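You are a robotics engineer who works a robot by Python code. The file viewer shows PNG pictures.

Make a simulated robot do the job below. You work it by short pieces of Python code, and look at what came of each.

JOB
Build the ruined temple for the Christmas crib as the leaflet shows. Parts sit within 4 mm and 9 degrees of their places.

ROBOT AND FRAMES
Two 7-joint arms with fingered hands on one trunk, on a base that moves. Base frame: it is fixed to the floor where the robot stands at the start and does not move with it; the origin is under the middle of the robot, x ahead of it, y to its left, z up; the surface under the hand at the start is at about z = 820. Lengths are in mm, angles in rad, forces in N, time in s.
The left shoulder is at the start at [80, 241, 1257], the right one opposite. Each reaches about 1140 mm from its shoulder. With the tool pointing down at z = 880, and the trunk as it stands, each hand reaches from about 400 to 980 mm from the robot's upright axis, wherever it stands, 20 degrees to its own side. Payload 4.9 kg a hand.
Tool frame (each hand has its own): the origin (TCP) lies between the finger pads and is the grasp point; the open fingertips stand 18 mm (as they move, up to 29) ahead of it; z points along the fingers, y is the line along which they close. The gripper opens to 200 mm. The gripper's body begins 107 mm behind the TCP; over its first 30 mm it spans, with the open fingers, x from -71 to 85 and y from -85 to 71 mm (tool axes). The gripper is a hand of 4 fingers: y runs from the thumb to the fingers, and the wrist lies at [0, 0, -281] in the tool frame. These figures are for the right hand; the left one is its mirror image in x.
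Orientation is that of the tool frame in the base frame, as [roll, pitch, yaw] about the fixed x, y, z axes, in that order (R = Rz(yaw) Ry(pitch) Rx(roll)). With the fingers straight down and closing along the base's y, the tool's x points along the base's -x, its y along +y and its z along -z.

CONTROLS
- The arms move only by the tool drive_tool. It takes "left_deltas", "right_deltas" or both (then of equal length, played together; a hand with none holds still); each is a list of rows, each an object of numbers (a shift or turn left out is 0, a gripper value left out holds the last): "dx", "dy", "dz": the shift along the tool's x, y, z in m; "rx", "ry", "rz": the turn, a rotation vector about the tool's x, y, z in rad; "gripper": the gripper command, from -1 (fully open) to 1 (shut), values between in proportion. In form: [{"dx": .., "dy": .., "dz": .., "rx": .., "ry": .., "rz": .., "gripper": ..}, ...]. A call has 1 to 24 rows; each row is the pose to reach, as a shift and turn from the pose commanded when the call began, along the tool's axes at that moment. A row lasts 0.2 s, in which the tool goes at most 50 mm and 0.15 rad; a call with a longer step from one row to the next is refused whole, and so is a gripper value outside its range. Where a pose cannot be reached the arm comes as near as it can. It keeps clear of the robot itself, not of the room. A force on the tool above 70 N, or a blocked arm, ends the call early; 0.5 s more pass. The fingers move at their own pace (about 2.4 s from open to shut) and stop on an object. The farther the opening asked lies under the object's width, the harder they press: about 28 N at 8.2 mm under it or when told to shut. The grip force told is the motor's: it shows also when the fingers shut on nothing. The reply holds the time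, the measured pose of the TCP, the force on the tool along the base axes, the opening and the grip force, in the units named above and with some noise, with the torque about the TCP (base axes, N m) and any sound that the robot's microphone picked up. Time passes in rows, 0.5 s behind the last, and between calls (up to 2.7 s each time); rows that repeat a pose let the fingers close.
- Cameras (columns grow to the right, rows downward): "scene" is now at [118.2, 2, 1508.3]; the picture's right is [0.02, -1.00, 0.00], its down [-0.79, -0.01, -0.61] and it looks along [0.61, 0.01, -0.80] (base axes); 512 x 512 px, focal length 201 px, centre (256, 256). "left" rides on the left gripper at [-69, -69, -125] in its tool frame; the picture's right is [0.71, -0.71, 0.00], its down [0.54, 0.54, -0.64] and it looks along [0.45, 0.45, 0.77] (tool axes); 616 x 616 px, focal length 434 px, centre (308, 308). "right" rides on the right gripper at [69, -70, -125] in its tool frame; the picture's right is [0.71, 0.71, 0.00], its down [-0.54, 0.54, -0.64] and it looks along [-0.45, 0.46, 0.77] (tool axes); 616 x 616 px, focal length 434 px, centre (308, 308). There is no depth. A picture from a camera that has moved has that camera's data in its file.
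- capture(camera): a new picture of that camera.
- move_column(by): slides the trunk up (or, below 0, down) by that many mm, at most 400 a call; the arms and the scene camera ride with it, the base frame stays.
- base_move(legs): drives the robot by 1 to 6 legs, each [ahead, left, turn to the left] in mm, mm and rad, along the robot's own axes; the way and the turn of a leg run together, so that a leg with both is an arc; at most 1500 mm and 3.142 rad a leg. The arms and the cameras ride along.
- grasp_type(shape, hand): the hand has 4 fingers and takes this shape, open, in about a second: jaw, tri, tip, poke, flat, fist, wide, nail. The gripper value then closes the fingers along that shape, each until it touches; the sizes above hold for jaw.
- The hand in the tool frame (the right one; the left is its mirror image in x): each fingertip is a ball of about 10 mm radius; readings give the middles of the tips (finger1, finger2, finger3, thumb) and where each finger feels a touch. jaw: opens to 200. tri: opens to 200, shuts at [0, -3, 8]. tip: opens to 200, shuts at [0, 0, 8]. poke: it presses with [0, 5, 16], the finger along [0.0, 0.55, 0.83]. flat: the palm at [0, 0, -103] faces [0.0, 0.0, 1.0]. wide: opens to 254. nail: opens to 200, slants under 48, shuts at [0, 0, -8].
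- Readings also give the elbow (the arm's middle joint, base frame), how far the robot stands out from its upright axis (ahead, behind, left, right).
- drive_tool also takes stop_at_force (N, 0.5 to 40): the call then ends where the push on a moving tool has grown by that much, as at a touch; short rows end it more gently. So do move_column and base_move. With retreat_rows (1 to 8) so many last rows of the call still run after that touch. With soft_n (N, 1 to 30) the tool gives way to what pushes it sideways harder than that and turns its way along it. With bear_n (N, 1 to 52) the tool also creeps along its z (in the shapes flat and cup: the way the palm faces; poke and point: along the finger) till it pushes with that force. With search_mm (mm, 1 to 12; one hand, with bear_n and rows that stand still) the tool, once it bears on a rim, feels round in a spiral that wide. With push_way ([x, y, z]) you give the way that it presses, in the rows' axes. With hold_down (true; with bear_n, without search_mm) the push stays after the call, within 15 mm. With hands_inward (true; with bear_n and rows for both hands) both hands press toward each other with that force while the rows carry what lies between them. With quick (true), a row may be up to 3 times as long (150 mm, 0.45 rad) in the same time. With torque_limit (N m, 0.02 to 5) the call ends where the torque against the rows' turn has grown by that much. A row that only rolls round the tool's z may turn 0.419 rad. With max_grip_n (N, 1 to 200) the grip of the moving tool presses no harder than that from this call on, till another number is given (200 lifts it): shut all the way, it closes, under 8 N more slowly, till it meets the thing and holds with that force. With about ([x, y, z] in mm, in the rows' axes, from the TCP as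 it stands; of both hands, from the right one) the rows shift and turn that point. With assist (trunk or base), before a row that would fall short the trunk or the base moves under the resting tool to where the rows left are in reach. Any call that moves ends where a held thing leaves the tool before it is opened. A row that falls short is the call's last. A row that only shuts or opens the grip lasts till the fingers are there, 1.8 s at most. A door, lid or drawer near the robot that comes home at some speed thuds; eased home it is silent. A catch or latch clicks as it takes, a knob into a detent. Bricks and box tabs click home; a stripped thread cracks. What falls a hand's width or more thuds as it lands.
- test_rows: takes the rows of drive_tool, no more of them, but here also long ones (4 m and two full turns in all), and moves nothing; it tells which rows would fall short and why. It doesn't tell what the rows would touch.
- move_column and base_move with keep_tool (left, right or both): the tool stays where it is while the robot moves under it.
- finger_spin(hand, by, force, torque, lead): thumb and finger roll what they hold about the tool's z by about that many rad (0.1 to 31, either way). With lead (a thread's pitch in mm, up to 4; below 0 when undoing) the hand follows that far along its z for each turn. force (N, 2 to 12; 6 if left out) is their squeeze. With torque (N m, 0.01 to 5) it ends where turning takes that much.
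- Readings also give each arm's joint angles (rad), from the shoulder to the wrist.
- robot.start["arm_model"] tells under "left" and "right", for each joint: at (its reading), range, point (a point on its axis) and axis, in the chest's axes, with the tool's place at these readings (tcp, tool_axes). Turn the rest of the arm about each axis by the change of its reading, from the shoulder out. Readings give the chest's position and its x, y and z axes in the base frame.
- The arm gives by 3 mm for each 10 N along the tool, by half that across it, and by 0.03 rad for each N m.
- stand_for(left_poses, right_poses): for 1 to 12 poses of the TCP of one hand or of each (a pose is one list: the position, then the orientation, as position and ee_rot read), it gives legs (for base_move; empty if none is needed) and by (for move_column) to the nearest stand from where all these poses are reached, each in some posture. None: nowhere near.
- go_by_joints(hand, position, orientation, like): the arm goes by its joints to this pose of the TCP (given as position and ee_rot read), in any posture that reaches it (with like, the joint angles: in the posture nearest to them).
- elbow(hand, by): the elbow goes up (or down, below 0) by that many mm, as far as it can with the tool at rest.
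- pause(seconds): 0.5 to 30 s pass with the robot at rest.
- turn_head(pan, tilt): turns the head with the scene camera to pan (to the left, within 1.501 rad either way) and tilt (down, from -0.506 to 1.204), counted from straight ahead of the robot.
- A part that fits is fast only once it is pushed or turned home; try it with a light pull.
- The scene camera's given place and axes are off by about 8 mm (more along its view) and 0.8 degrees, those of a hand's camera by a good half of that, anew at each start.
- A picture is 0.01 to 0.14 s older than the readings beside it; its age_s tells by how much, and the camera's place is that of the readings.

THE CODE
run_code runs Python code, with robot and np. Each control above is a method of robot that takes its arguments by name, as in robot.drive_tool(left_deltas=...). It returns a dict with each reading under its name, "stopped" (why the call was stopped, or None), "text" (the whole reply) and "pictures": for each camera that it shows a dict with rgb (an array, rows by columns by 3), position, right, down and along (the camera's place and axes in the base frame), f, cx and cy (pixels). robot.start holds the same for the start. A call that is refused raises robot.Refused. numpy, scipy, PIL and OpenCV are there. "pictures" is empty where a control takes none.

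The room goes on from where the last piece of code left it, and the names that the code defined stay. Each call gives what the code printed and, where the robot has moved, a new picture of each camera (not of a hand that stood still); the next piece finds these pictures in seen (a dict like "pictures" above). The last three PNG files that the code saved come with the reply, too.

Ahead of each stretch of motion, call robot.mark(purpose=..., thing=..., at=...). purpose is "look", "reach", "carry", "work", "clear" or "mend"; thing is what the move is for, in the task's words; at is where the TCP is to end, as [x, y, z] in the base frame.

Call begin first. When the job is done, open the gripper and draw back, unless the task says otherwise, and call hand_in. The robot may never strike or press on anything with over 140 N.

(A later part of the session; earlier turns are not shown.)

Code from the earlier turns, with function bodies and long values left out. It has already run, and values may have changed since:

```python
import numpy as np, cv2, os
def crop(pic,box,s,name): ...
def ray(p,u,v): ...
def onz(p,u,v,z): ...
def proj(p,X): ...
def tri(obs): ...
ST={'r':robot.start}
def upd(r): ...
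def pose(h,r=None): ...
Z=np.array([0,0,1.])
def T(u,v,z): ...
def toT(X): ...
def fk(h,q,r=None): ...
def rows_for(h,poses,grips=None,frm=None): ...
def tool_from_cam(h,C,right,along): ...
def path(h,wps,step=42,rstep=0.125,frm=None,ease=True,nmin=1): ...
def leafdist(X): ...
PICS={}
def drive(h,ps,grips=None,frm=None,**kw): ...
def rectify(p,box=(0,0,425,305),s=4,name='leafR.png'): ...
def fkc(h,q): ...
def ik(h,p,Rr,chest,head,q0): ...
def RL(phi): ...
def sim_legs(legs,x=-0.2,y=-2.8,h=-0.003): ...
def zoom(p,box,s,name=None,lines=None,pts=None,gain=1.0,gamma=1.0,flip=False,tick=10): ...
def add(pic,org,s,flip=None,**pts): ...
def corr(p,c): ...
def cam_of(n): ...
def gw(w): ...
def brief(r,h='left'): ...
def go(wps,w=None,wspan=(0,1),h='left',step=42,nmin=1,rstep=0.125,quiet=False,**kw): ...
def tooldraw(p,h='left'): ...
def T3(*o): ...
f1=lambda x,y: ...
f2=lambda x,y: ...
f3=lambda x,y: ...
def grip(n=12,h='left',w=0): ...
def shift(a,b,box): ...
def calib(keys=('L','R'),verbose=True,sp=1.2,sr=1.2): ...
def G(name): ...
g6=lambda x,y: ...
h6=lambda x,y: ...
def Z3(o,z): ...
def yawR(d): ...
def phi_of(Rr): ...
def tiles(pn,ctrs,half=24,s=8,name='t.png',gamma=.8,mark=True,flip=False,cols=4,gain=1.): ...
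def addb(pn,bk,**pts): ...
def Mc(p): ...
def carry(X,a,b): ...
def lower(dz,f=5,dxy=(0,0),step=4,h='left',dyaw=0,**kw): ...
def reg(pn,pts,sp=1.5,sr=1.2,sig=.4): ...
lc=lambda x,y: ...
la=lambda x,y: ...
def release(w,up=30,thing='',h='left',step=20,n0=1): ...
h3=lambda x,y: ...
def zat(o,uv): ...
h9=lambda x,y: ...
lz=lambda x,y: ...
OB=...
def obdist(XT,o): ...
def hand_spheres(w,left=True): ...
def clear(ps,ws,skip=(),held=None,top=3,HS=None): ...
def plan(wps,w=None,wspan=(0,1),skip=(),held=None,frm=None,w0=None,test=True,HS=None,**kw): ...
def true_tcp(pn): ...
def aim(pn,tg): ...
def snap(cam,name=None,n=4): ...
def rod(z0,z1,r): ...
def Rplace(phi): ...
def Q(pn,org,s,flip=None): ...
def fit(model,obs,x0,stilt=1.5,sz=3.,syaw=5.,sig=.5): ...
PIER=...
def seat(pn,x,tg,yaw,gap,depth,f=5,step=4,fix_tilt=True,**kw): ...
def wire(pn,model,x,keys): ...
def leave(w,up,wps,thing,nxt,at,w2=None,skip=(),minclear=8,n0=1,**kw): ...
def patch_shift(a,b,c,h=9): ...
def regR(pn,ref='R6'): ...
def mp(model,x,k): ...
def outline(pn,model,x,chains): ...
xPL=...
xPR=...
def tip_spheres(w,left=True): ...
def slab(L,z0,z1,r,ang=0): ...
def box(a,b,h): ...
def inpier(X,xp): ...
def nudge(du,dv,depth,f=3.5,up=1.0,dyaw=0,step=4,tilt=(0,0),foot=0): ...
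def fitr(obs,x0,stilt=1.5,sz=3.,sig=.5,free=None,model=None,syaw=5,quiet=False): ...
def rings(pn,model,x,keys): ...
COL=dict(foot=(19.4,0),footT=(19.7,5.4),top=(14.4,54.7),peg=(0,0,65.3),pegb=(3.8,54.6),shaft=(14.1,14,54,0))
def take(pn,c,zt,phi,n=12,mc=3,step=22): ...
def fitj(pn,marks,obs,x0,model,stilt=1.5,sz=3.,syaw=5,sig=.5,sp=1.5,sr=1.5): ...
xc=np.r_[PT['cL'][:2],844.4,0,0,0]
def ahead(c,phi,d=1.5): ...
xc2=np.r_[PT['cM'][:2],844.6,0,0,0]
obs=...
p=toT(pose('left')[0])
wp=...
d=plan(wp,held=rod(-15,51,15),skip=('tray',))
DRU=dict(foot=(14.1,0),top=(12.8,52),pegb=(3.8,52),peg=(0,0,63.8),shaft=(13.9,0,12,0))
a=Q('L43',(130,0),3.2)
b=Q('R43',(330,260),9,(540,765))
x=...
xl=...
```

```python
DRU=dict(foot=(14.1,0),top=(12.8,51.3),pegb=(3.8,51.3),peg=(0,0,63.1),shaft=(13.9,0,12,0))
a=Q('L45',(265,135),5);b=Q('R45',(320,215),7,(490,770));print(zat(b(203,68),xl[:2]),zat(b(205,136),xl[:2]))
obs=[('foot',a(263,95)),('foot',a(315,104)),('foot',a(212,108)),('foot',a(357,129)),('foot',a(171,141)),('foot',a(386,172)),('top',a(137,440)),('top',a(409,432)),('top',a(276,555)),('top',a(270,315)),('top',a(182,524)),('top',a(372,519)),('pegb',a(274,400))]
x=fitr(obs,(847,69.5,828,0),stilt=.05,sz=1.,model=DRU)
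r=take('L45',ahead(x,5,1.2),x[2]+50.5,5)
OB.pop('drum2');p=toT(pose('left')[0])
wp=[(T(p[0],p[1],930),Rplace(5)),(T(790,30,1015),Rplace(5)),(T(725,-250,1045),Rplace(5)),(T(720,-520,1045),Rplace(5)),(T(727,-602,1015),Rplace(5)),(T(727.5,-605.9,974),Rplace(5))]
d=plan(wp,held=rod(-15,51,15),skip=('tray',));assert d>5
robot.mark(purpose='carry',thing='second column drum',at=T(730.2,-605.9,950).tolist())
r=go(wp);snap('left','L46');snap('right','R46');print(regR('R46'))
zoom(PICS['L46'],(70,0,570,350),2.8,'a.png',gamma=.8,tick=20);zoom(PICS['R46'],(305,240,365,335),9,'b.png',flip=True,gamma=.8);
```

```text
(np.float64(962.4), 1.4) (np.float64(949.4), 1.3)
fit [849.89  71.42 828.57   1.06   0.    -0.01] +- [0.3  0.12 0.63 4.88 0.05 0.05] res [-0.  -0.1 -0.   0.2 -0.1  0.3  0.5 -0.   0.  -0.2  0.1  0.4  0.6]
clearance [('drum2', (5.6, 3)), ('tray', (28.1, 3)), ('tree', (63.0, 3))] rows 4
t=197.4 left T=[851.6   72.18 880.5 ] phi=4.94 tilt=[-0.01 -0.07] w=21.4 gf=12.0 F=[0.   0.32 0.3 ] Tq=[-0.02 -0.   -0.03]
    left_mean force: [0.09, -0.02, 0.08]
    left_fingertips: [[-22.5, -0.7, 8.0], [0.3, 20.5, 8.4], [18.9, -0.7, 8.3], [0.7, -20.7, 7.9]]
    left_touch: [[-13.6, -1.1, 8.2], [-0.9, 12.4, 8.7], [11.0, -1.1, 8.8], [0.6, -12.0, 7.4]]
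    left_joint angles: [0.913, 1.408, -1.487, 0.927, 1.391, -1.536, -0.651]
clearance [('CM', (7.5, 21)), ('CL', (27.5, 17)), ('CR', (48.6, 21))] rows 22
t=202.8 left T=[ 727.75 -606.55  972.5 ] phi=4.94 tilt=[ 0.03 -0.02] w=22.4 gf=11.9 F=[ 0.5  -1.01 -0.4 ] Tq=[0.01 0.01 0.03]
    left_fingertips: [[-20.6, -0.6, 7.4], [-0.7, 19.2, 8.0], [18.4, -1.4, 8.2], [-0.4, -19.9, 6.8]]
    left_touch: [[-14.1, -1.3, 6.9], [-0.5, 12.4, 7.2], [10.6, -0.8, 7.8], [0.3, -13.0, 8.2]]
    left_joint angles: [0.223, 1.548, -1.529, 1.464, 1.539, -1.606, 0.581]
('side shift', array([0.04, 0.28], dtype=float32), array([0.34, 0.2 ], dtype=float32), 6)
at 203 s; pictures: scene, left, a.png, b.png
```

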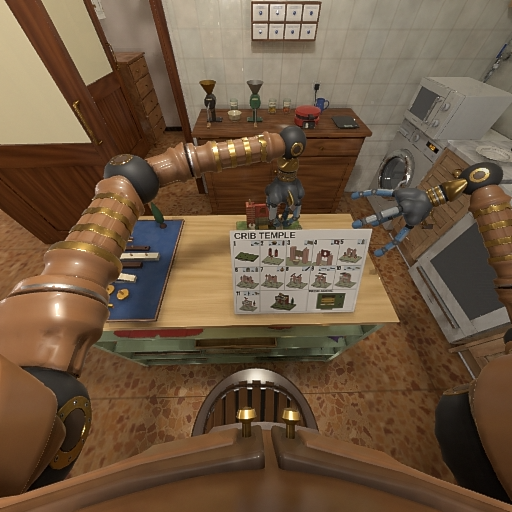

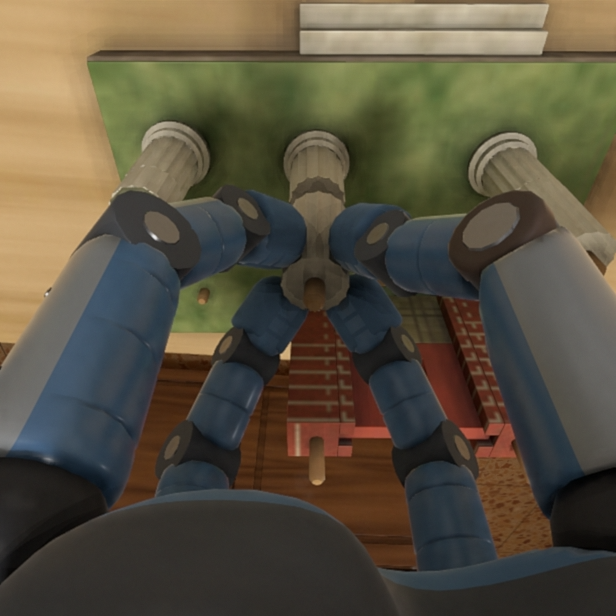

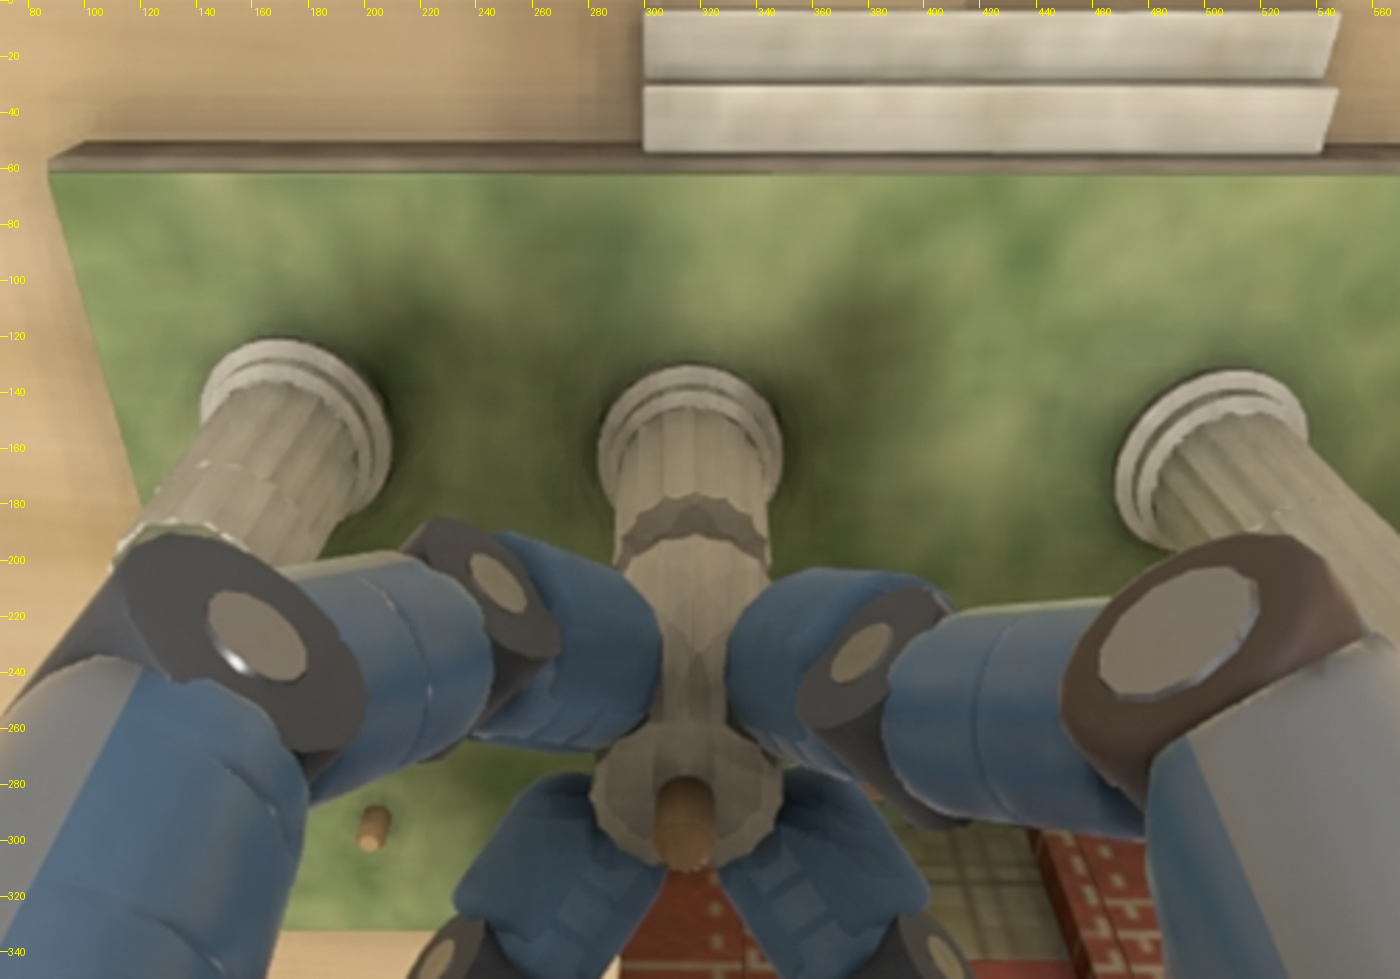

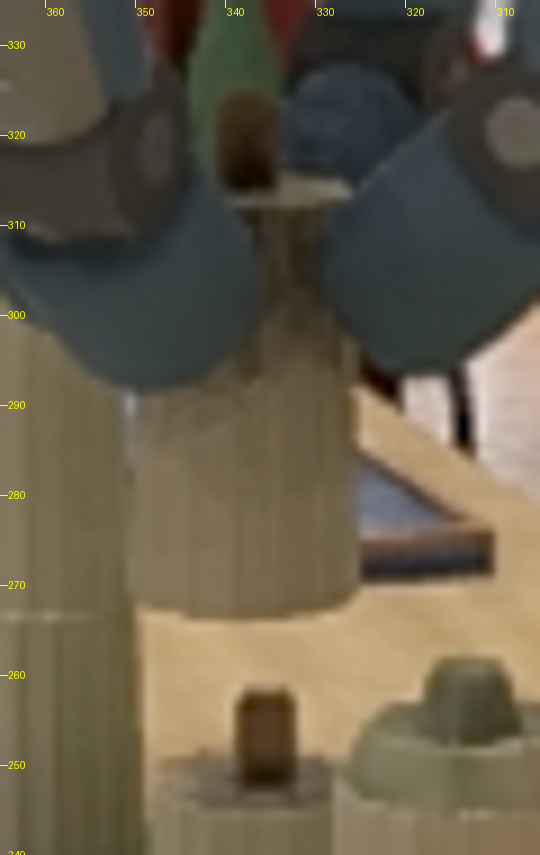

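```python
DRU=dict(foot=(14.1,0),top=(12.8,50.6),pegb=(3.8,50.6),peg=(0,0,62.6),shaft=(13.9,0,12,0))
a=Q('L46',(70,0),2.8);b=Q('R46',(305,240),9,(540,855))
x=fitj('L46',[('s1',a(643,152)),('s2',a(644,86)),('s3',a(1321,154)),('s4',a(1339,88)),('FR',a(49,173)),('tr',a(369,843)),(mp(PIER,xPR,'peg'),(317.3,482))],
 [('foot',a(694,530)),('foot',a(660,538)),('foot',a(733,539)),('top',a(589,795)),('top',a(784,793)),('top',a(686,720)),('pegb',a(685,777)),
  ('foot',b(243,619)),('peg',b(248,92)),('shaft',b(129,570)),('shaft',b(360,570))],(728,-606,922,0),DRU,stilt=1.)
xm=fitr([('footT',a(598,460)),('footT',a(783,458)),('footT',a(690,365)),('top',a(694,493)),('top',a(663,498)),('top',a(726,501)),('top',a(616,562)),('top',a(770,565)),('peg',b(266,690))],xc2[:4],stilt=.1,sz=.4,model=COL)
assert np.linalg.norm(x[:2]-xm[:2])<5
r=seat('L46',x,xm,None,x[2]-913,18,f=4.5)
snap('right','R47');snap('left','L47');print(regR('R47'))
zoom(PICS['R47'],(305,225,375,320),7,'b.png',flip=True,gamma=.8,pts=[proj(G('R47'),T(xm[0],xm[1],899.4+62.6))]);
```

```text
fit [ 726.78 -607.07  923.05    0.2     1.01   -1.4 ] +- [0.23 0.43 0.34 4.91 0.24 0.47] 
 res [ 0.4 -0.4  0.4  0.4  0.2 -0.2  0.1 -0.7 -0.   0.5 -0.2  0.5] marks [ 0.7 -1.   1.2  0.1  0.4 -0.4 -1.   0.9 -0.8 -0.2  0.1  0.1 -0.5  0.2] dp [-0.7  0.5 -0.7  0.1 -1.4  1.6]
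fit [ 730.65 -606.36  844.69   -0.45    0.06   -0.  ] +- [0.19 0.14 0.32 4.94 0.1  0.09] res [-0.2 -0.   1.1 -0.3 -0.1 -0.8 -0.9 -0.9 -0.7  0. ]
shift [2.99 1.93 0.01] z start 972.5
STOPPED: stopped in row 8 (left hand): the force on the tool changed by as much as was asked; the commanded pose now lies on the row's line, as far along as the tool got
t=205.1 left T=[ 732.34 -604.83  949.  ] phi=4.91 tilt=[ 0.94 -1.69] w=22.8 gf=12.1 F=[-0.16 -0.47  0.5 ] Tq=[0.01 0.02 0.  ]
    left_fingertips: [[-20.6, -0.6, 7.4], [0.0, 18.8, 6.0], [18.4, -1.4, 8.2], [-0.4, -19.9, 6.8]]
    left_touch: [[-13.3, -1.2, 7.0], [0.0, 12.1, 6.5], [10.7, -1.0, 8.5], [0.1, -13.4, 8.0]]
    left_joint angles: [0.244, 1.51, -1.55, 1.484, 1.496, -1.553, 0.579]
    stopped in row 8 (left hand): the force on the tool changed by as much as was asked; the commanded pose now lies on the row's line, as far along as the tool got
sank 23.5 foot z ~ 899.5538456094476
('side shift', array([0.23, 0.51], dtype=float32), array([0.27, 0.25], dtype=float32), 6)
at 205 s; pictures: scene, left, b.png
```

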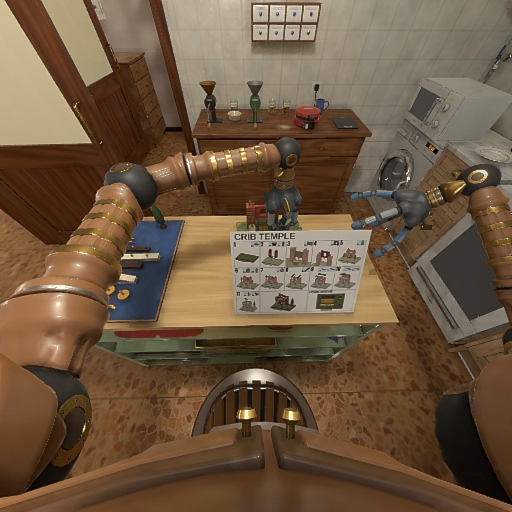

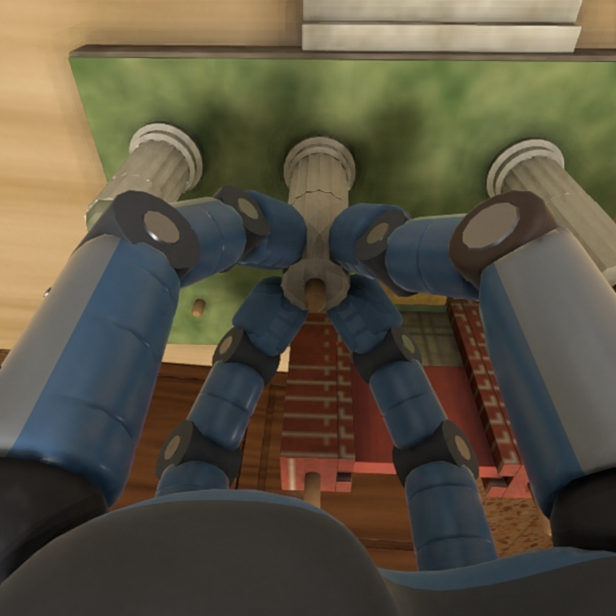

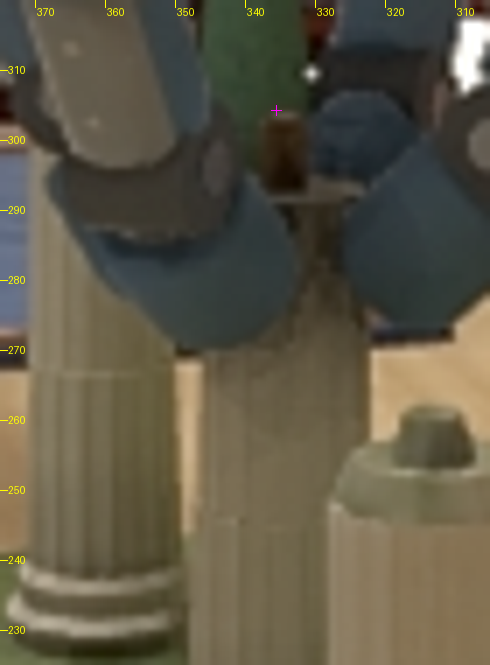

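```python
zoom(PICS['L1'],(205,235,320,345),8,'a.png',gamma=.8);zoom(PICS['L11'],(330,265,510,430),5,'b.png',gamma=.8);zoom(PICS['R47'],(440,265,510,315),14,'c.png',flip=True,gamma=.8);
```

```text
at 205 s; pictures: a.png, b.png, c.png
```

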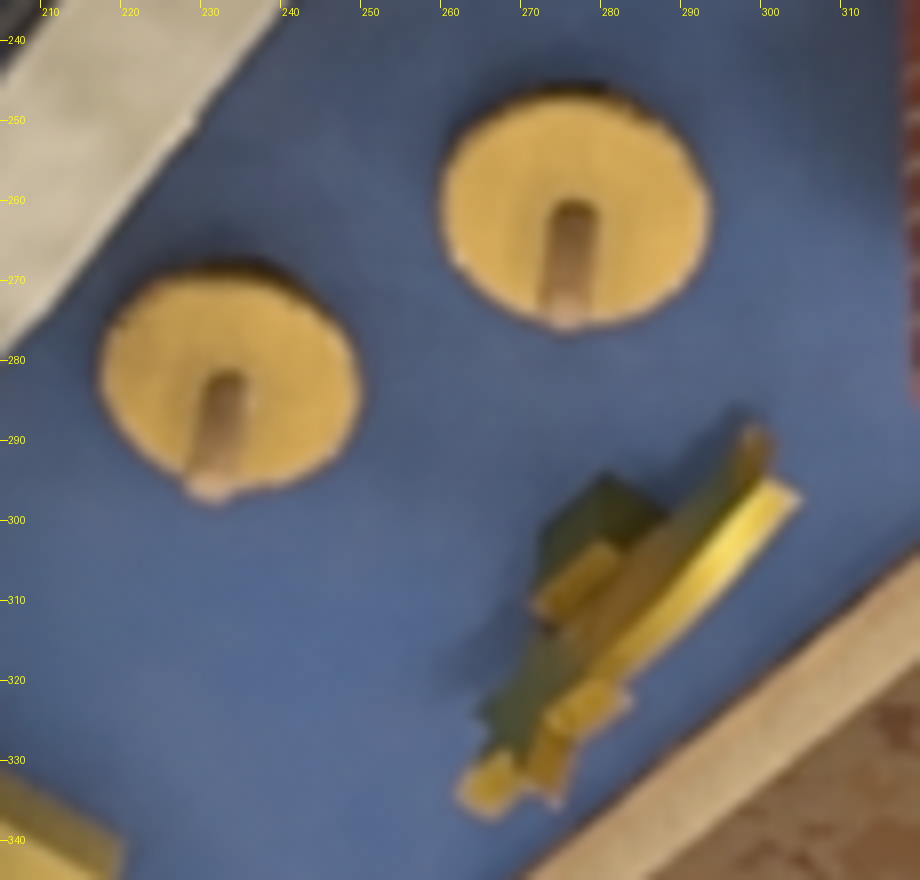

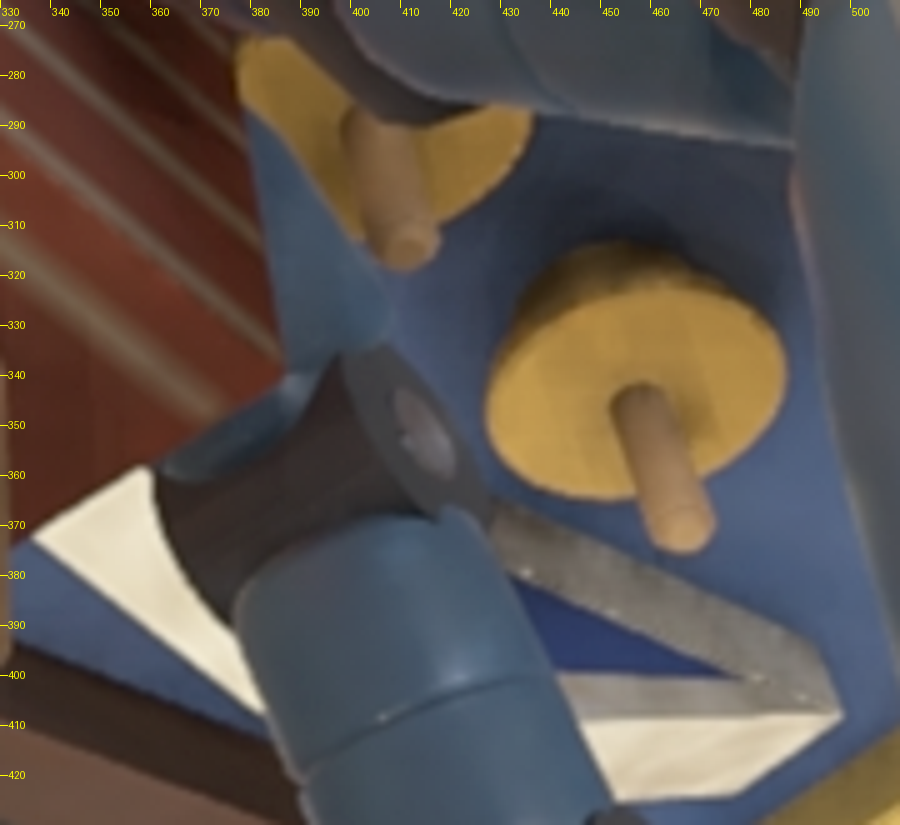

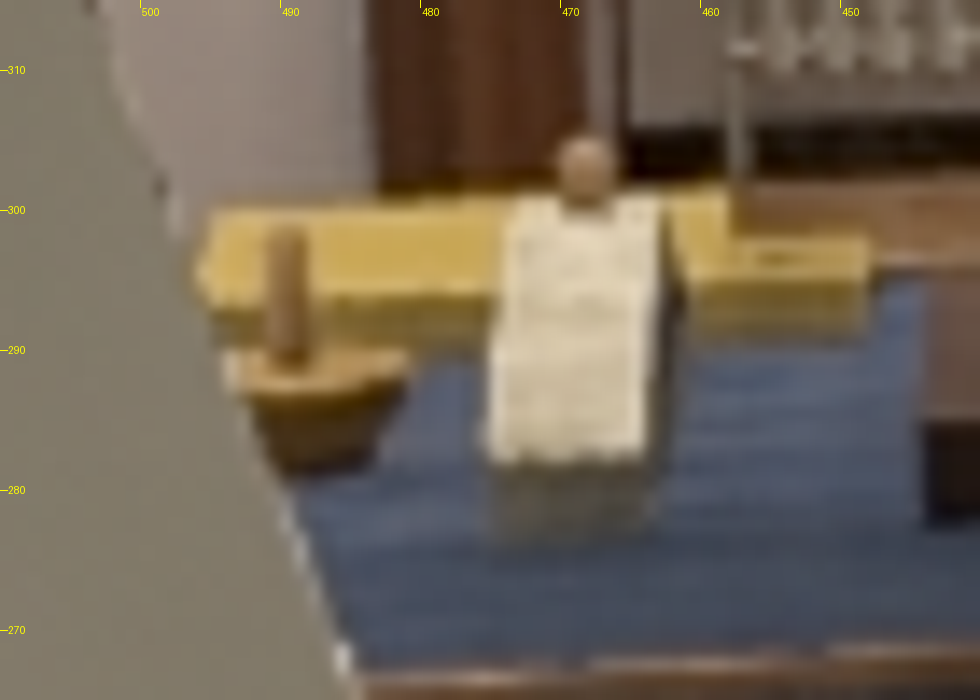

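```python
zoom(PICS['L0'],(440,0,600,120),7,'a.png',gamma=.7);zoom(PICS['L10'],(295,195,485,365),5.5,'b.png',gamma=.8);zoom(snap('scene','S47',8),(80,262,145,320),14,'c.png',gamma=.8,tick=5);
```

```text
at 205 s; pictures: a.png, b.png, c.png
```

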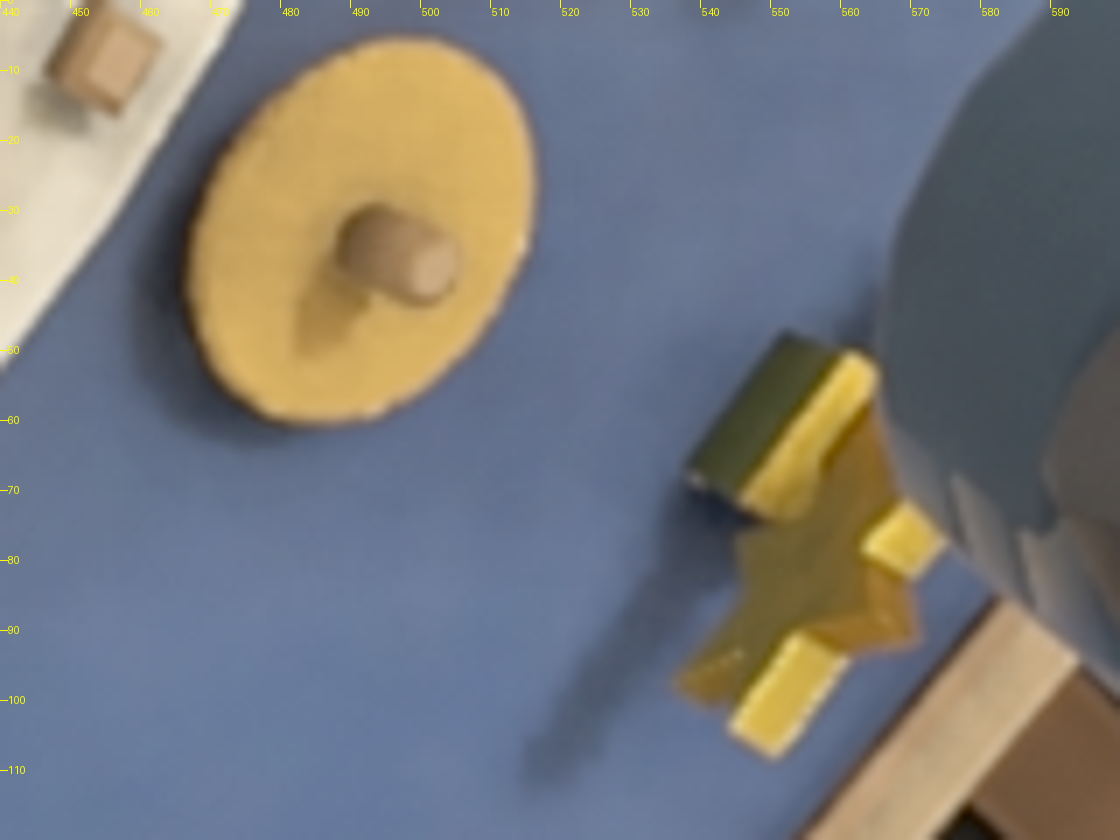

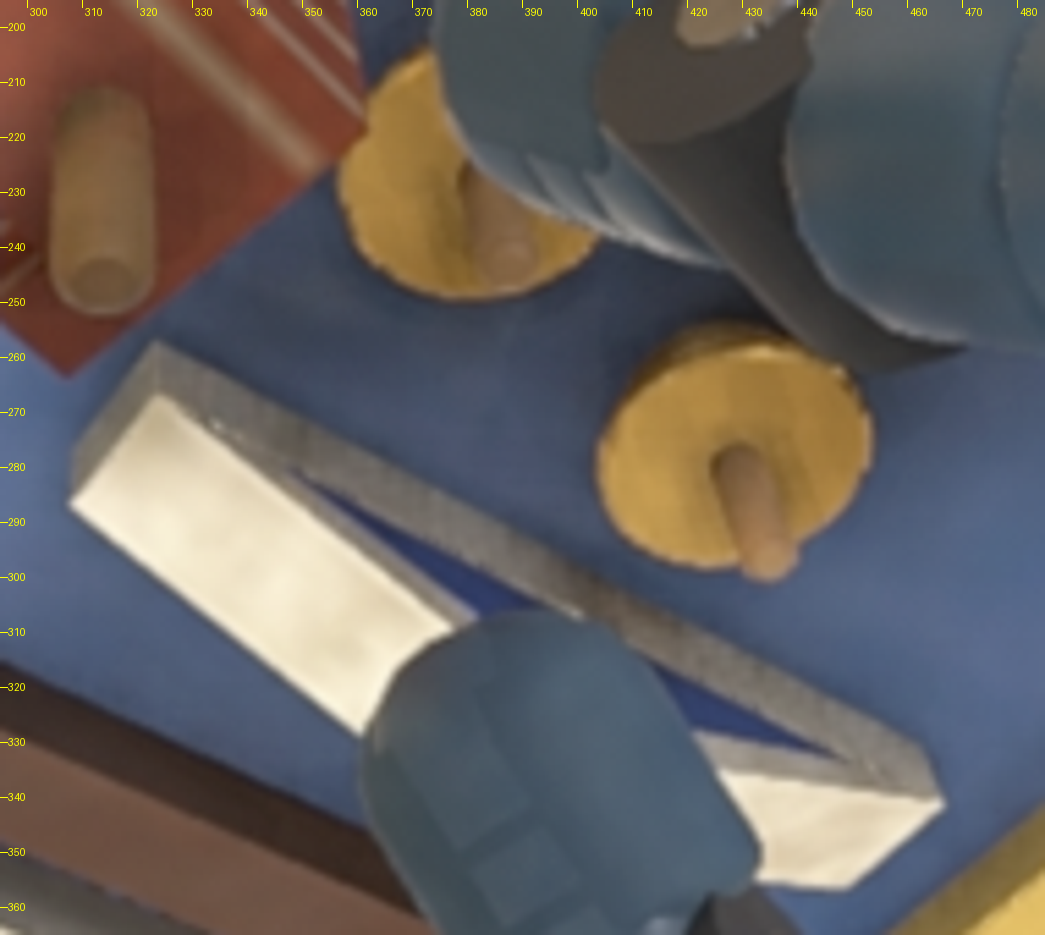

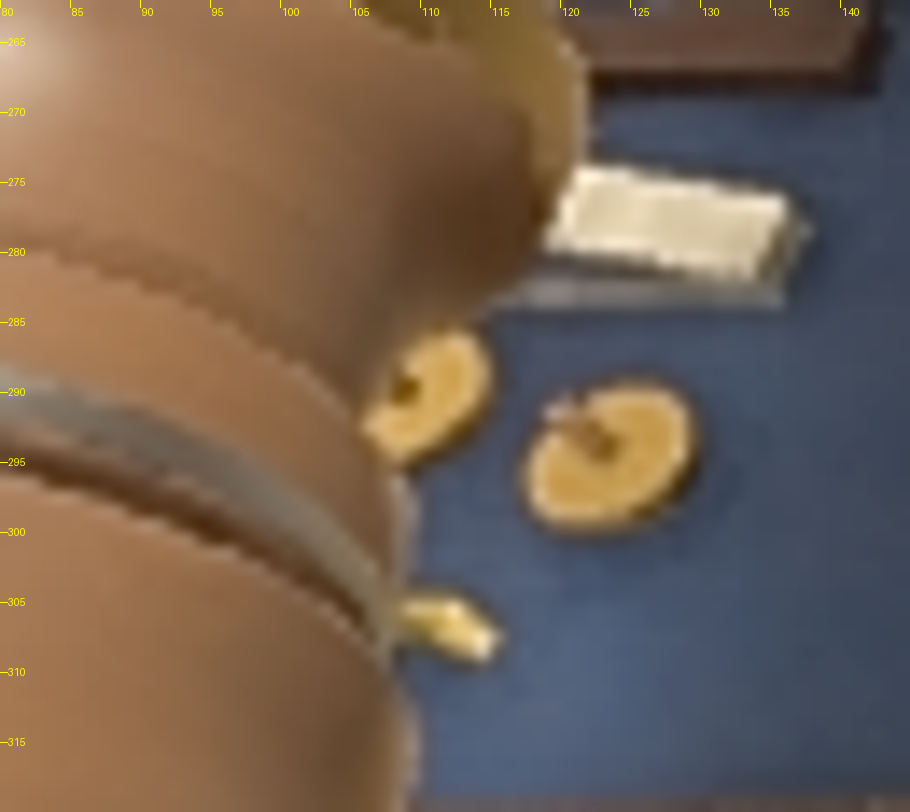

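```python
a1=Q('L1',(205,235),8);a0=Q('L0',(440,0),7);a10=Q('L10',(295,195),5.5);r47=Q('R47',(440,265),14,(980,700));a2=Q('L2',(240,10),4)
print('cap1',T3(a1(209,492),a0(432,268),a10(770,560),r47(287,228)),'cap2',T3(a1(565,315),a10(510,263)))
print('block',T3(a1(607,472),a0(787,329)),T3(a1(537,535),a0(683,470)),T3(a1(603,542),a0(848,350)),T3(a1(530,603),a0(741,503)))
print('point',T3(a1(455,793),a0(729,728)),T3(a1(490,822),a0(775,760)),'top',T3(a1(556,808),a0(922,640)))
print('tail',[Z3(a1(765,477),z).round(1) for z in(855,860,865,870)],[Z3(a1(755,422),z).round(1) for z in(845,850,855)])
print('ped peg',T3(a0(117,60),a2(1352,452),r47(587,140)),'ped NL',T3(a10(945,804),('L1',174.5,302.7),('L0',401.5,102)),'ped bottom NR',Z3(a10(157,340),828.3),'NL',Z3(a10(920,745),828.3))
CAP=dict(rim=(20,16),foot=(12,0),peg=(0,0,40),pegb=(3.8,16))
xk=fitr([('rim',a1(99,375)),('rim',a1(363,390)),('rim',a1(230,273)),('rim',a1(290,483)),('rim',a0(185,290)),('rim',a0(538,185)),('rim',a0(405,37)),('rim',a0(325,425)),('rim',a10(598,462)),('rim',a10(874,438)),('rim',a10(710,569)),('rim',a10(760,341)),('foot',a10(735,320)),('peg',a1(209,492)),('peg',a0(432,268)),('peg',a10(770,560)),('peg',r47(287,228)),('foot',r47(315,474))],(502,35,828.3,0),stilt=.05,sz=.5,model=CAP,free=[('rim',0,3),('rim',1,3),('foot',0,2),('peg',2,3)])
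```

```text
cap1 (array([503.43,  33.3 , 869.62]), np.float64(1.3)) cap2 (array([484.09, -26.4 , 868.79]), np.float64(0.4))
block (array([442.61,  16.71, 829.09]), np.float64(0.1)) (array([442.71,  34.34, 829.42]), np.float64(0.1)) (array([442.77,  16.43, 846.98]), np.float64(0.3)) (array([442.33,  34.5 , 846.61]), np.float64(0.3))
point (array([438.81,  54.46, 873.04]), np.float64(0.4)) (array([431.48,  54.69, 874.14]), np.float64(0.3)) top (array([431.78,  37.23, 884.31]), np.float64(0.0))
tail [array([436.5, -15.4, 855. ]), array([439.1, -18.3, 860. ]), array([441.6, -21.3, 865. ]), array([444.2, -24.3, 870. ])] [array([439.8, -16.4, 845. ]), array([442.2, -19.3, 850. ]), array([444.7, -22.2, 855. ])]
ped peg (array([552.15,  33.32, 882.5 ]), np.float64(1.3)) ped NL (array([539.64, 111.95, 841.9 ]), np.float64(0.4)) ped bottom NR [538.31 -43.76 828.3 ] NL [539.05 111.07 828.3 ]
fit [502.99  33.38 828.41  -0.43  -0.    -0.  ] +- [0.16 0.16 0.45 4.85 0.05 0.05] res [ 0.1 -0.1  0.6  0.1  0.5  0.2 -0.5 -0.4 -0.5 -0.1  0.4  0.2  0.1  0.1 -0.8 -0.2  0.4  0.2  0.6  0.9 -0.2 -0.4]
   rim 0 20.14
   rim 1 15.9
   foot 0 13.69
   peg 2 40.71
at 205 s; pictures: none, as the robot has not moved
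```

```python
CAP=dict(rim=(20.1,15.9),foot=(13.3,0),peg=(0,0,40.6),pegb=(3.8,15.9))
OB.pop('ped');OB.pop('star')
for i in range(8):
    OB[f'ped{i}']=(550.8,33.9,12.4,77.7*(1-i/8),-.3,828,841.7+29.5*(i+1)/8,0)
OB['pedpeg']=(551.5,33.6,4.5,4.5,0,860,883,0);OB['star']=(435,37,4,19,0,828,885,0);OB['startail']=(435,0,4,19,0,828,872,0);OB['starblock']=(433.8,25.5,9,9,0,828,847,0)
OB['cap1']=(503,33.4,20,20,0,828,844.5,1);OB['cap2']=(484.1,-26.4,20,20,0,828,844.5,1);OB['cap1peg']=(503,33.4,4,4,0,828,869,1);OB['cap2peg']=(484.1,-26.4,4,4,0,828,869,1)
OB['CM']=(730.6,-606.3,15,15,0,844,962,1)
for ph in(-10,0,10,20): plan([(T(484.1,-26.4,869),RL(ph))],frm=(T(484.1,-26.4,880),RL(ph)),w0=24,step=8,skip=('cap2','cap2peg'))
for ph in(-5,0,5): plan([(T(503,33.4,869),RL(ph))],frm=(T(503,33.4,880),RL(ph)),w0=22,step=8,skip=('cap1','cap1peg','cap2','cap2peg'))
r=leave(50,48,[(T(715,-480,1030),RL(5)),(T(680,-270,1020),RL(4)),(T(520,-50,975),RL(1)),(T(485,-26.4,945),RL(0)),(T(485,-26.4,915),RL(0))],'second column drum','capital',(484,-26,869),minclear=4)
snap('left','L48');snap('right','R48');print(regR('R48'))
zoom(PICS['L48'],(260,135,380,265),5,'a.png',gamma=.9);zoom(PICS['R48'],(300,215,390,325),7,'b.png',flip=True,gamma=.8);
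```

```text
clearance [('star', (3.0, 2)), ('startail', (8.0, 2)), ('ped5', (10.7, 2))] rows 3
clearance [('star', (-1.0, 2)), ('startail', (2.4, 2)), ('ped6', (13.9, 2))] rows 3
clearance [('startail', (-2.2, 2)), ('star', (2.5, 2)), ('cap1peg', (9.6, 2))] rows 3
clearance [('startail', (-5.3, 2)), ('cap1peg', (5.3, 2)), ('star', (9.7, 2))] rows 3
clearance [('ped6', (-3.3, 2)), ('ped5', (-1.7, 2)), ('ped4', (0.4, 2))] rows 3
clearance [('ped5', (-0.4, 2)), ('ped6', (-0.4, 2)), ('ped4', (1.8, 2))] rows 3
clearance [('ped6', (-2.8, 2)), ('ped5', (-1.9, 2)), ('ped4', (0.2, 2))] rows 3
clearance [('CM', (7.4, 0)), ('star', (20.4, 19)), ('startail', (26.0, 19))] rows 20
t=211.9 left T=[484.35 -25.33 917.  ] phi=0.24 tilt=[-0.19 -0.06] w=50.5 gf=0.0 F=[ 0.98 -0.23  0.2 ] Tq=[ 0.01 -0.    0.01]
    left_fingertips: [[-34.8, -0.3, 7.5], [-0.1, 35.1, 8.5], [35.0, -0.2, 7.9], [-0.2, -35.4, 8.3]]
    left_joint angles: [1.691, 1.415, -1.634, 2.276, 1.412, -1.623, -0.157]
('side shift', array([-0.26, -0.24], dtype=float32), array([0.28, 0.12], dtype=float32), 6)
at 212 s; pictures: scene, left, a.png, b.png
```

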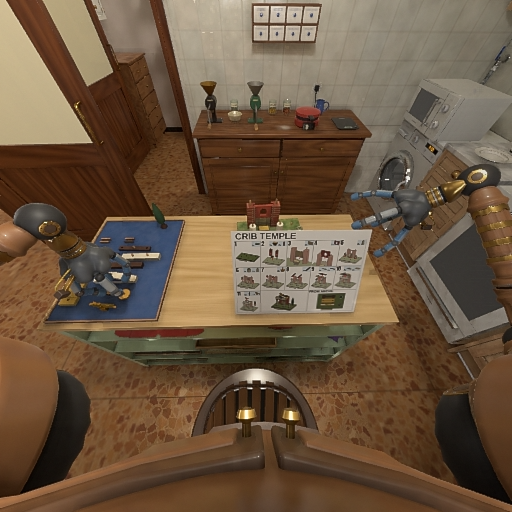

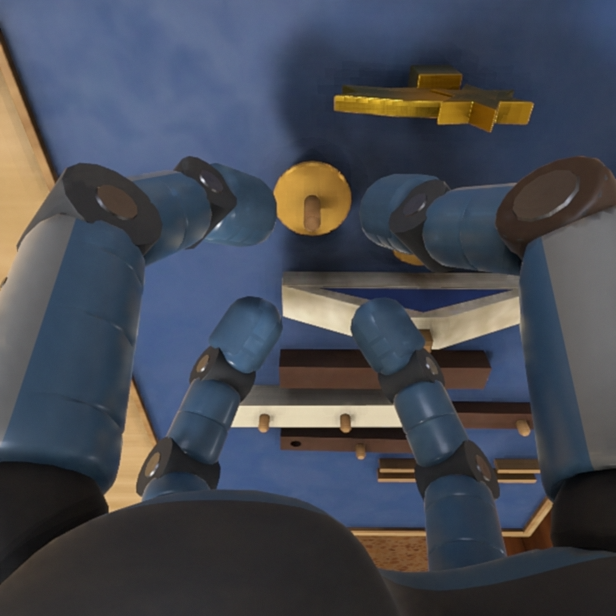

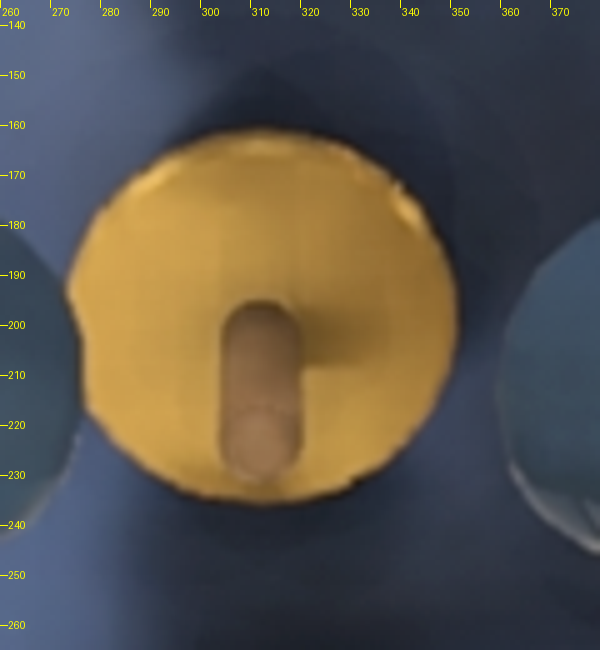

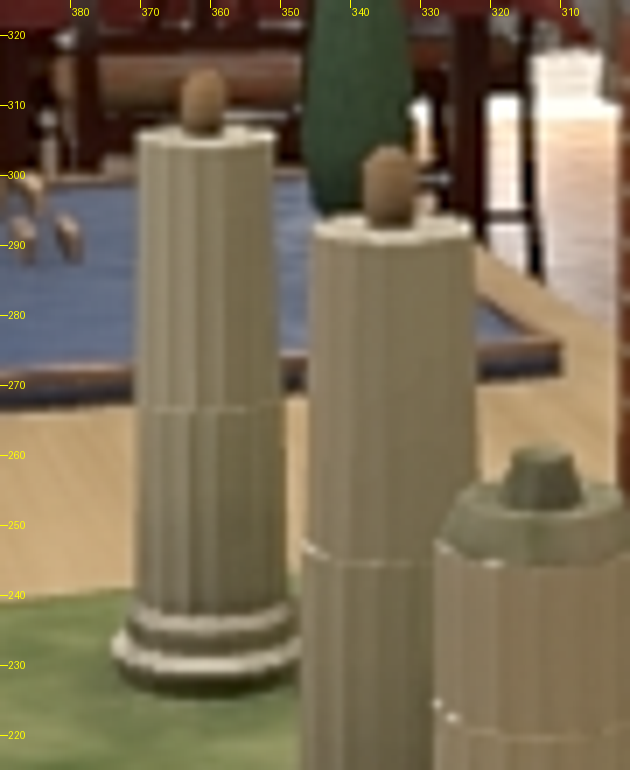

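```python
def hand_spheres(w,left=True):
    rt=w/2+10;dip=rt+np.interp(rt,[12,23,42,110],[16,18.5,22,-6]);pip=np.interp(rt,[12,23,42,110],[54,62,80,92])
    J=np.array([[rt+2,10,12.5],[dip,-9,12.5],[pip,-45,13.5],[59,-107,14]]);S=[]
    for i in range(3):
        for t in np.linspace(0,1,4,endpoint=False): S.append(J[i]*(1-t)+J[i+1]*t)
    S=np.array(S);out=[]
    for a in(0,90,180,270): out+=[[r*np.cos(np.radians(a)),r*np.sin(np.radians(a)),z,q] for r,z,q in S]
    for a in range(0,360,30): out.append([48*np.cos(np.radians(a)),48*np.sin(np.radians(a)),-130,27])
    out+=[[0,0,-130,27],[-69 if left else 69,-69,-135,26],[0,0,-200,50],[0,0,-281,60]]
    return np.array(out)
a=Q('L48',(260,135),5)
x=fitr([('rim',a(262,130)),('rim',a(459,315)),('rim',a(263,505)),('rim',a(68,285)),('rim',a(130,188)),('rim',a(400,192)),('rim',a(130,455)),('rim',a(400,450)),('pegb',a(260,299)),('peg',a(260,453))],(484.1,-26.4,828.3,0),stilt=.05,sz=1.,model=CAP)
print(true_tcp('L48'))
for ph in(-10,-20,-30):
    for w in(22,36): plan([(T(484.1,-26.4,869),RL(ph))],frm=(T(484.1,-26.4,880),RL(ph)),w0=w,step=8,skip=('cap2','cap2peg'))
plan([(T(502.5,33.4,870),RL(0))],frm=(T(502.5,33.4,880),RL(0)),w0=20,step=8,skip=('cap1','cap1peg','cap2','cap2peg'))
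zoom(PICS['L48'],(325,55,545,145),6,'a.png',gamma=.7);
```

```text
fit [486.03 -27.14 826.75  -1.     0.01  -0.  ] +- [0.33 0.11 0.68 4.81 0.05 0.05] res [ 1.2 -0.3 -0.2 -0.3 -0.9 -0.6 -0.8 -0.5 -0.5  0.3 -0.4]
[484.56 -25.42 916.24]
clearance [('star', (7.2, 2)), ('startail', (11.0, 2)), ('ped5', (15.3, 2))] rows 3
clearance [('star', (2.6, 2)), ('startail', (6.4, 2)), ('ped5', (8.7, 2))] rows 3
clearance [('startail', (13.4, 2)), ('star', (13.5, 2)), ('ped4', (13.8, 2))] rows 3
clearance [('ped4', (7.7, 2)), ('ped5', (8.7, 2)), ('ped3', (10.0, 2))] rows 3
clearance [('startail', (7.4, 2)), ('ped3', (13.9, 2)), ('ped4', (14.3, 2))] rows 3
clearance [('startail', (6.4, 2)), ('ped3', (8.1, 2)), ('ped4', (8.4, 2))] rows 3
clearance [('ped6', (1.9, 2)), ('ped5', (3.2, 2)), ('ped4', (4.9, 2))] rows 3
at 212 s; pictures: a.png
```

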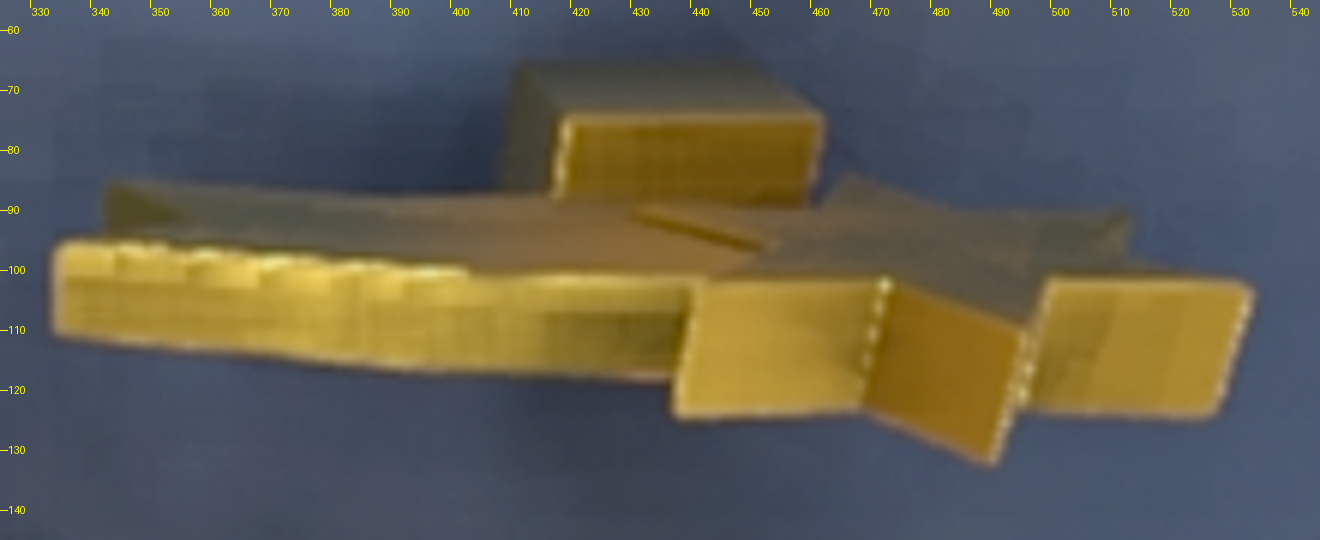

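```python
c=ahead(x,0,1.0);tg=aim('L48',(c[0],c[1],x[2]+41))
wp=[(tg+Z*28,RL(-17)),(tg,RL(-20))]
assert plan(wp,w=22,wspan=(0,.45),step=14,skip=('cap2','cap2peg'))>4
r=go(wp,w=22,wspan=(0,.45),step=14);r=grip(9);ST['Rg']=pose('left')[1];snap('left','L49')
zoom(PICS['L49'],(240,170,400,340),5,'a.png',gamma=.8);
```

```text
clearance [('ped4', (11.8, 5)), ('ped3', (13.0, 5)), ('ped5', (13.6, 5))] rows 6
t=213.4 left T=[486.71 -28.02 867.  ] phi=-19.75 tilt=[-0.04  0.08] w=22.0 gf=0.0 F=[ 0.85 -0.6   0.1 ] Tq=[0.02 0.02 0.03]
    left_fingertips: [[-20.8, 0.5, 7.9], [-0.1, 20.7, 7.3], [20.4, -0.3, 8.2], [-0.3, -21.5, 7.6]]
    left_joint angles: [1.689, 1.382, -1.738, 2.25, 1.316, -1.562, -0.513]
t=214.7 left T=[487.09 -27.2  866.  ] phi=-19.64 tilt=[0.02 0.24] w=1.1 gf=6.2 F=[ 0.57 -0.19  0.  ] Tq=[0. 0. 0.]
    left_mean force: [-0.03, 0.04, 0.27]
    left_fingertips: [[-13.0, 0.8, 9.1], [-0.7, 10.9, 9.5], [9.8, 0.0, 7.8], [-0.2, -10.7, 9.3]]
    left_touch: [[-4.5, -0.2, 7.6], [-1.1, 3.6, 9.3], [2.3, -1.6, 8.0], [-0.4, -4.7, 8.8]]
    left_joint angles: [1.688, 1.381, -1.738, 2.25, 1.314, -1.562, -0.511]
at 215 s; pictures: scene, left, a.png
```

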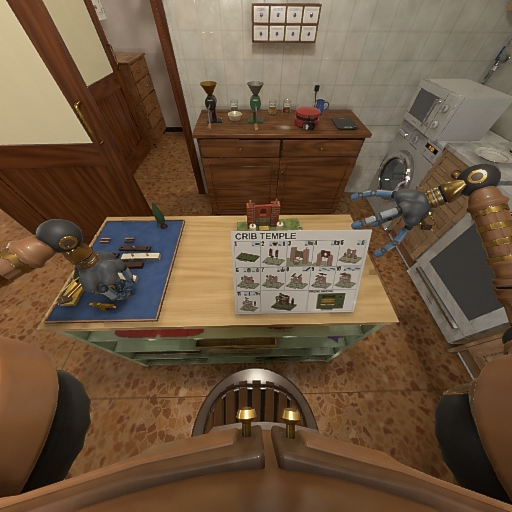

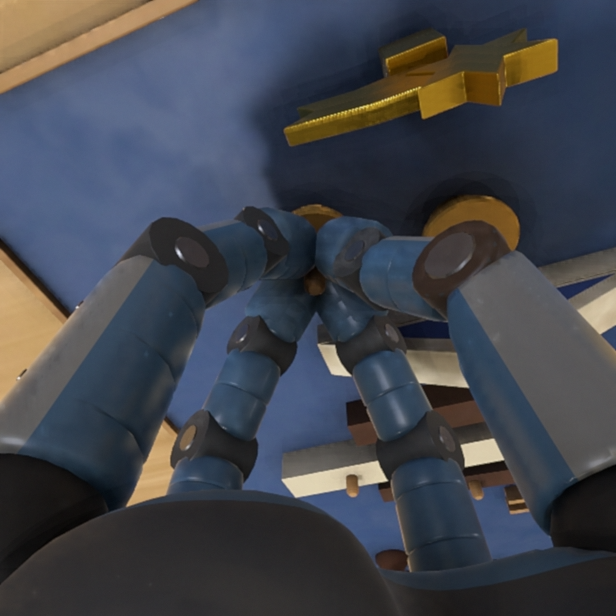

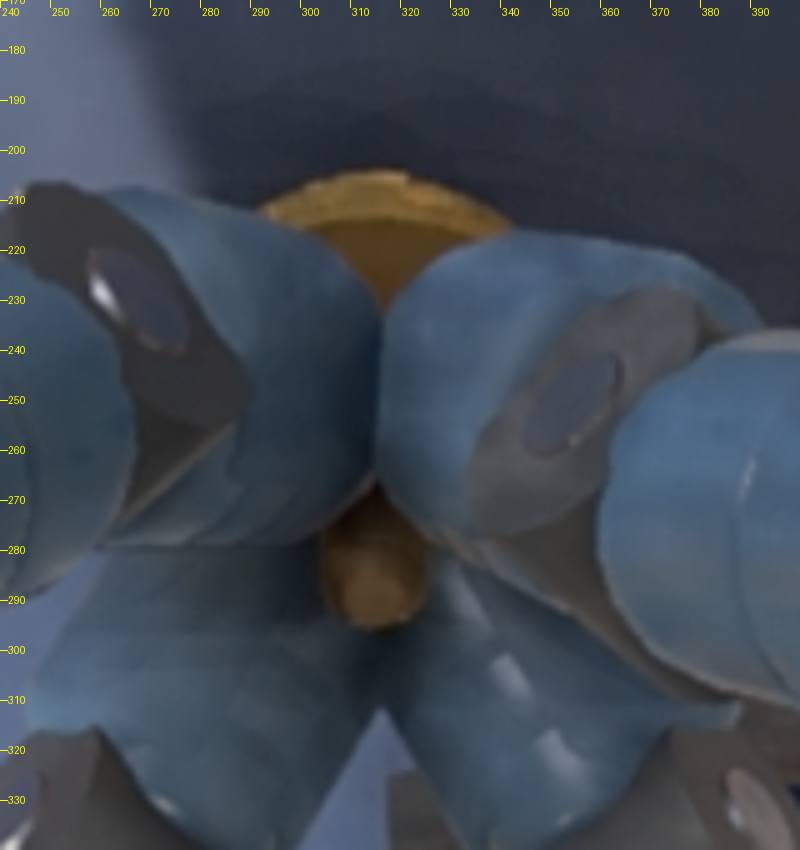

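```python
for k in('cap2','cap2peg'): OB.pop(k)
p=toT(pose('left')[0])
capheld=np.r_[[[12*np.cos(t),12*np.sin(t),31,9] for t in np.linspace(0,6.28,9)]]
wp=[(T(p[0],p[1],915),Rplace(-19.6)),(T(540,-80,985),Rplace(-14)),(T(690,-300,1050),Rplace(0)),(T(719,-475,1045),Rplace(5)),(T(720.5,-496.5,1012),Rplace(5))]
d=plan(wp,held=capheld,skip=('tray',));assert d>5
robot.mark(purpose='carry',thing='capital',at=T(722,-496.7,990).tolist())
r=go(wp);snap('left','L50');snap('right','R50');print(regR('R50'))
zoom(PICS['L50'],(130,0,480,320),3.4,'a.png',gamma=.8,tick=20);zoom(PICS['R50'],(335,298,390,358),12,'b.png',flip=True,gamma=.7);
```

```text
clearance [('CL', (10.0, 16)), ('cap1', (24.2, 0)), ('startail', (25.6, 0))] rows 17
t=218.6 left T=[ 715.69 -499.32 1014.  ] phi=4.31 tilt=[-0.    0.23] w=1.1 gf=6.5 F=[ 0.19 -0.06  0.1 ] Tq=[-0.02  0.01 -0.01]
    left_fingertips: [[-12.1, 0.4, 7.7], [-0.7, 10.9, 9.5], [10.4, 0.8, 8.9], [-0.2, -10.7, 9.3]]
    left_touch: [[-5.1, 0.0, 8.4], [0.1, 3.0, 8.9], [2.5, -0.6, 8.0], [-0.1, -3.4, 9.4]]
    left_joint angles: [0.456, 1.602, -1.511, 1.67, 1.602, -1.627, 0.546]
('side shift', array([-0.06,  0.07], dtype=float32), array([0.27, 0.09], dtype=float32), 6)
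at 219 s; pictures: scene, left, a.png, b.png
```

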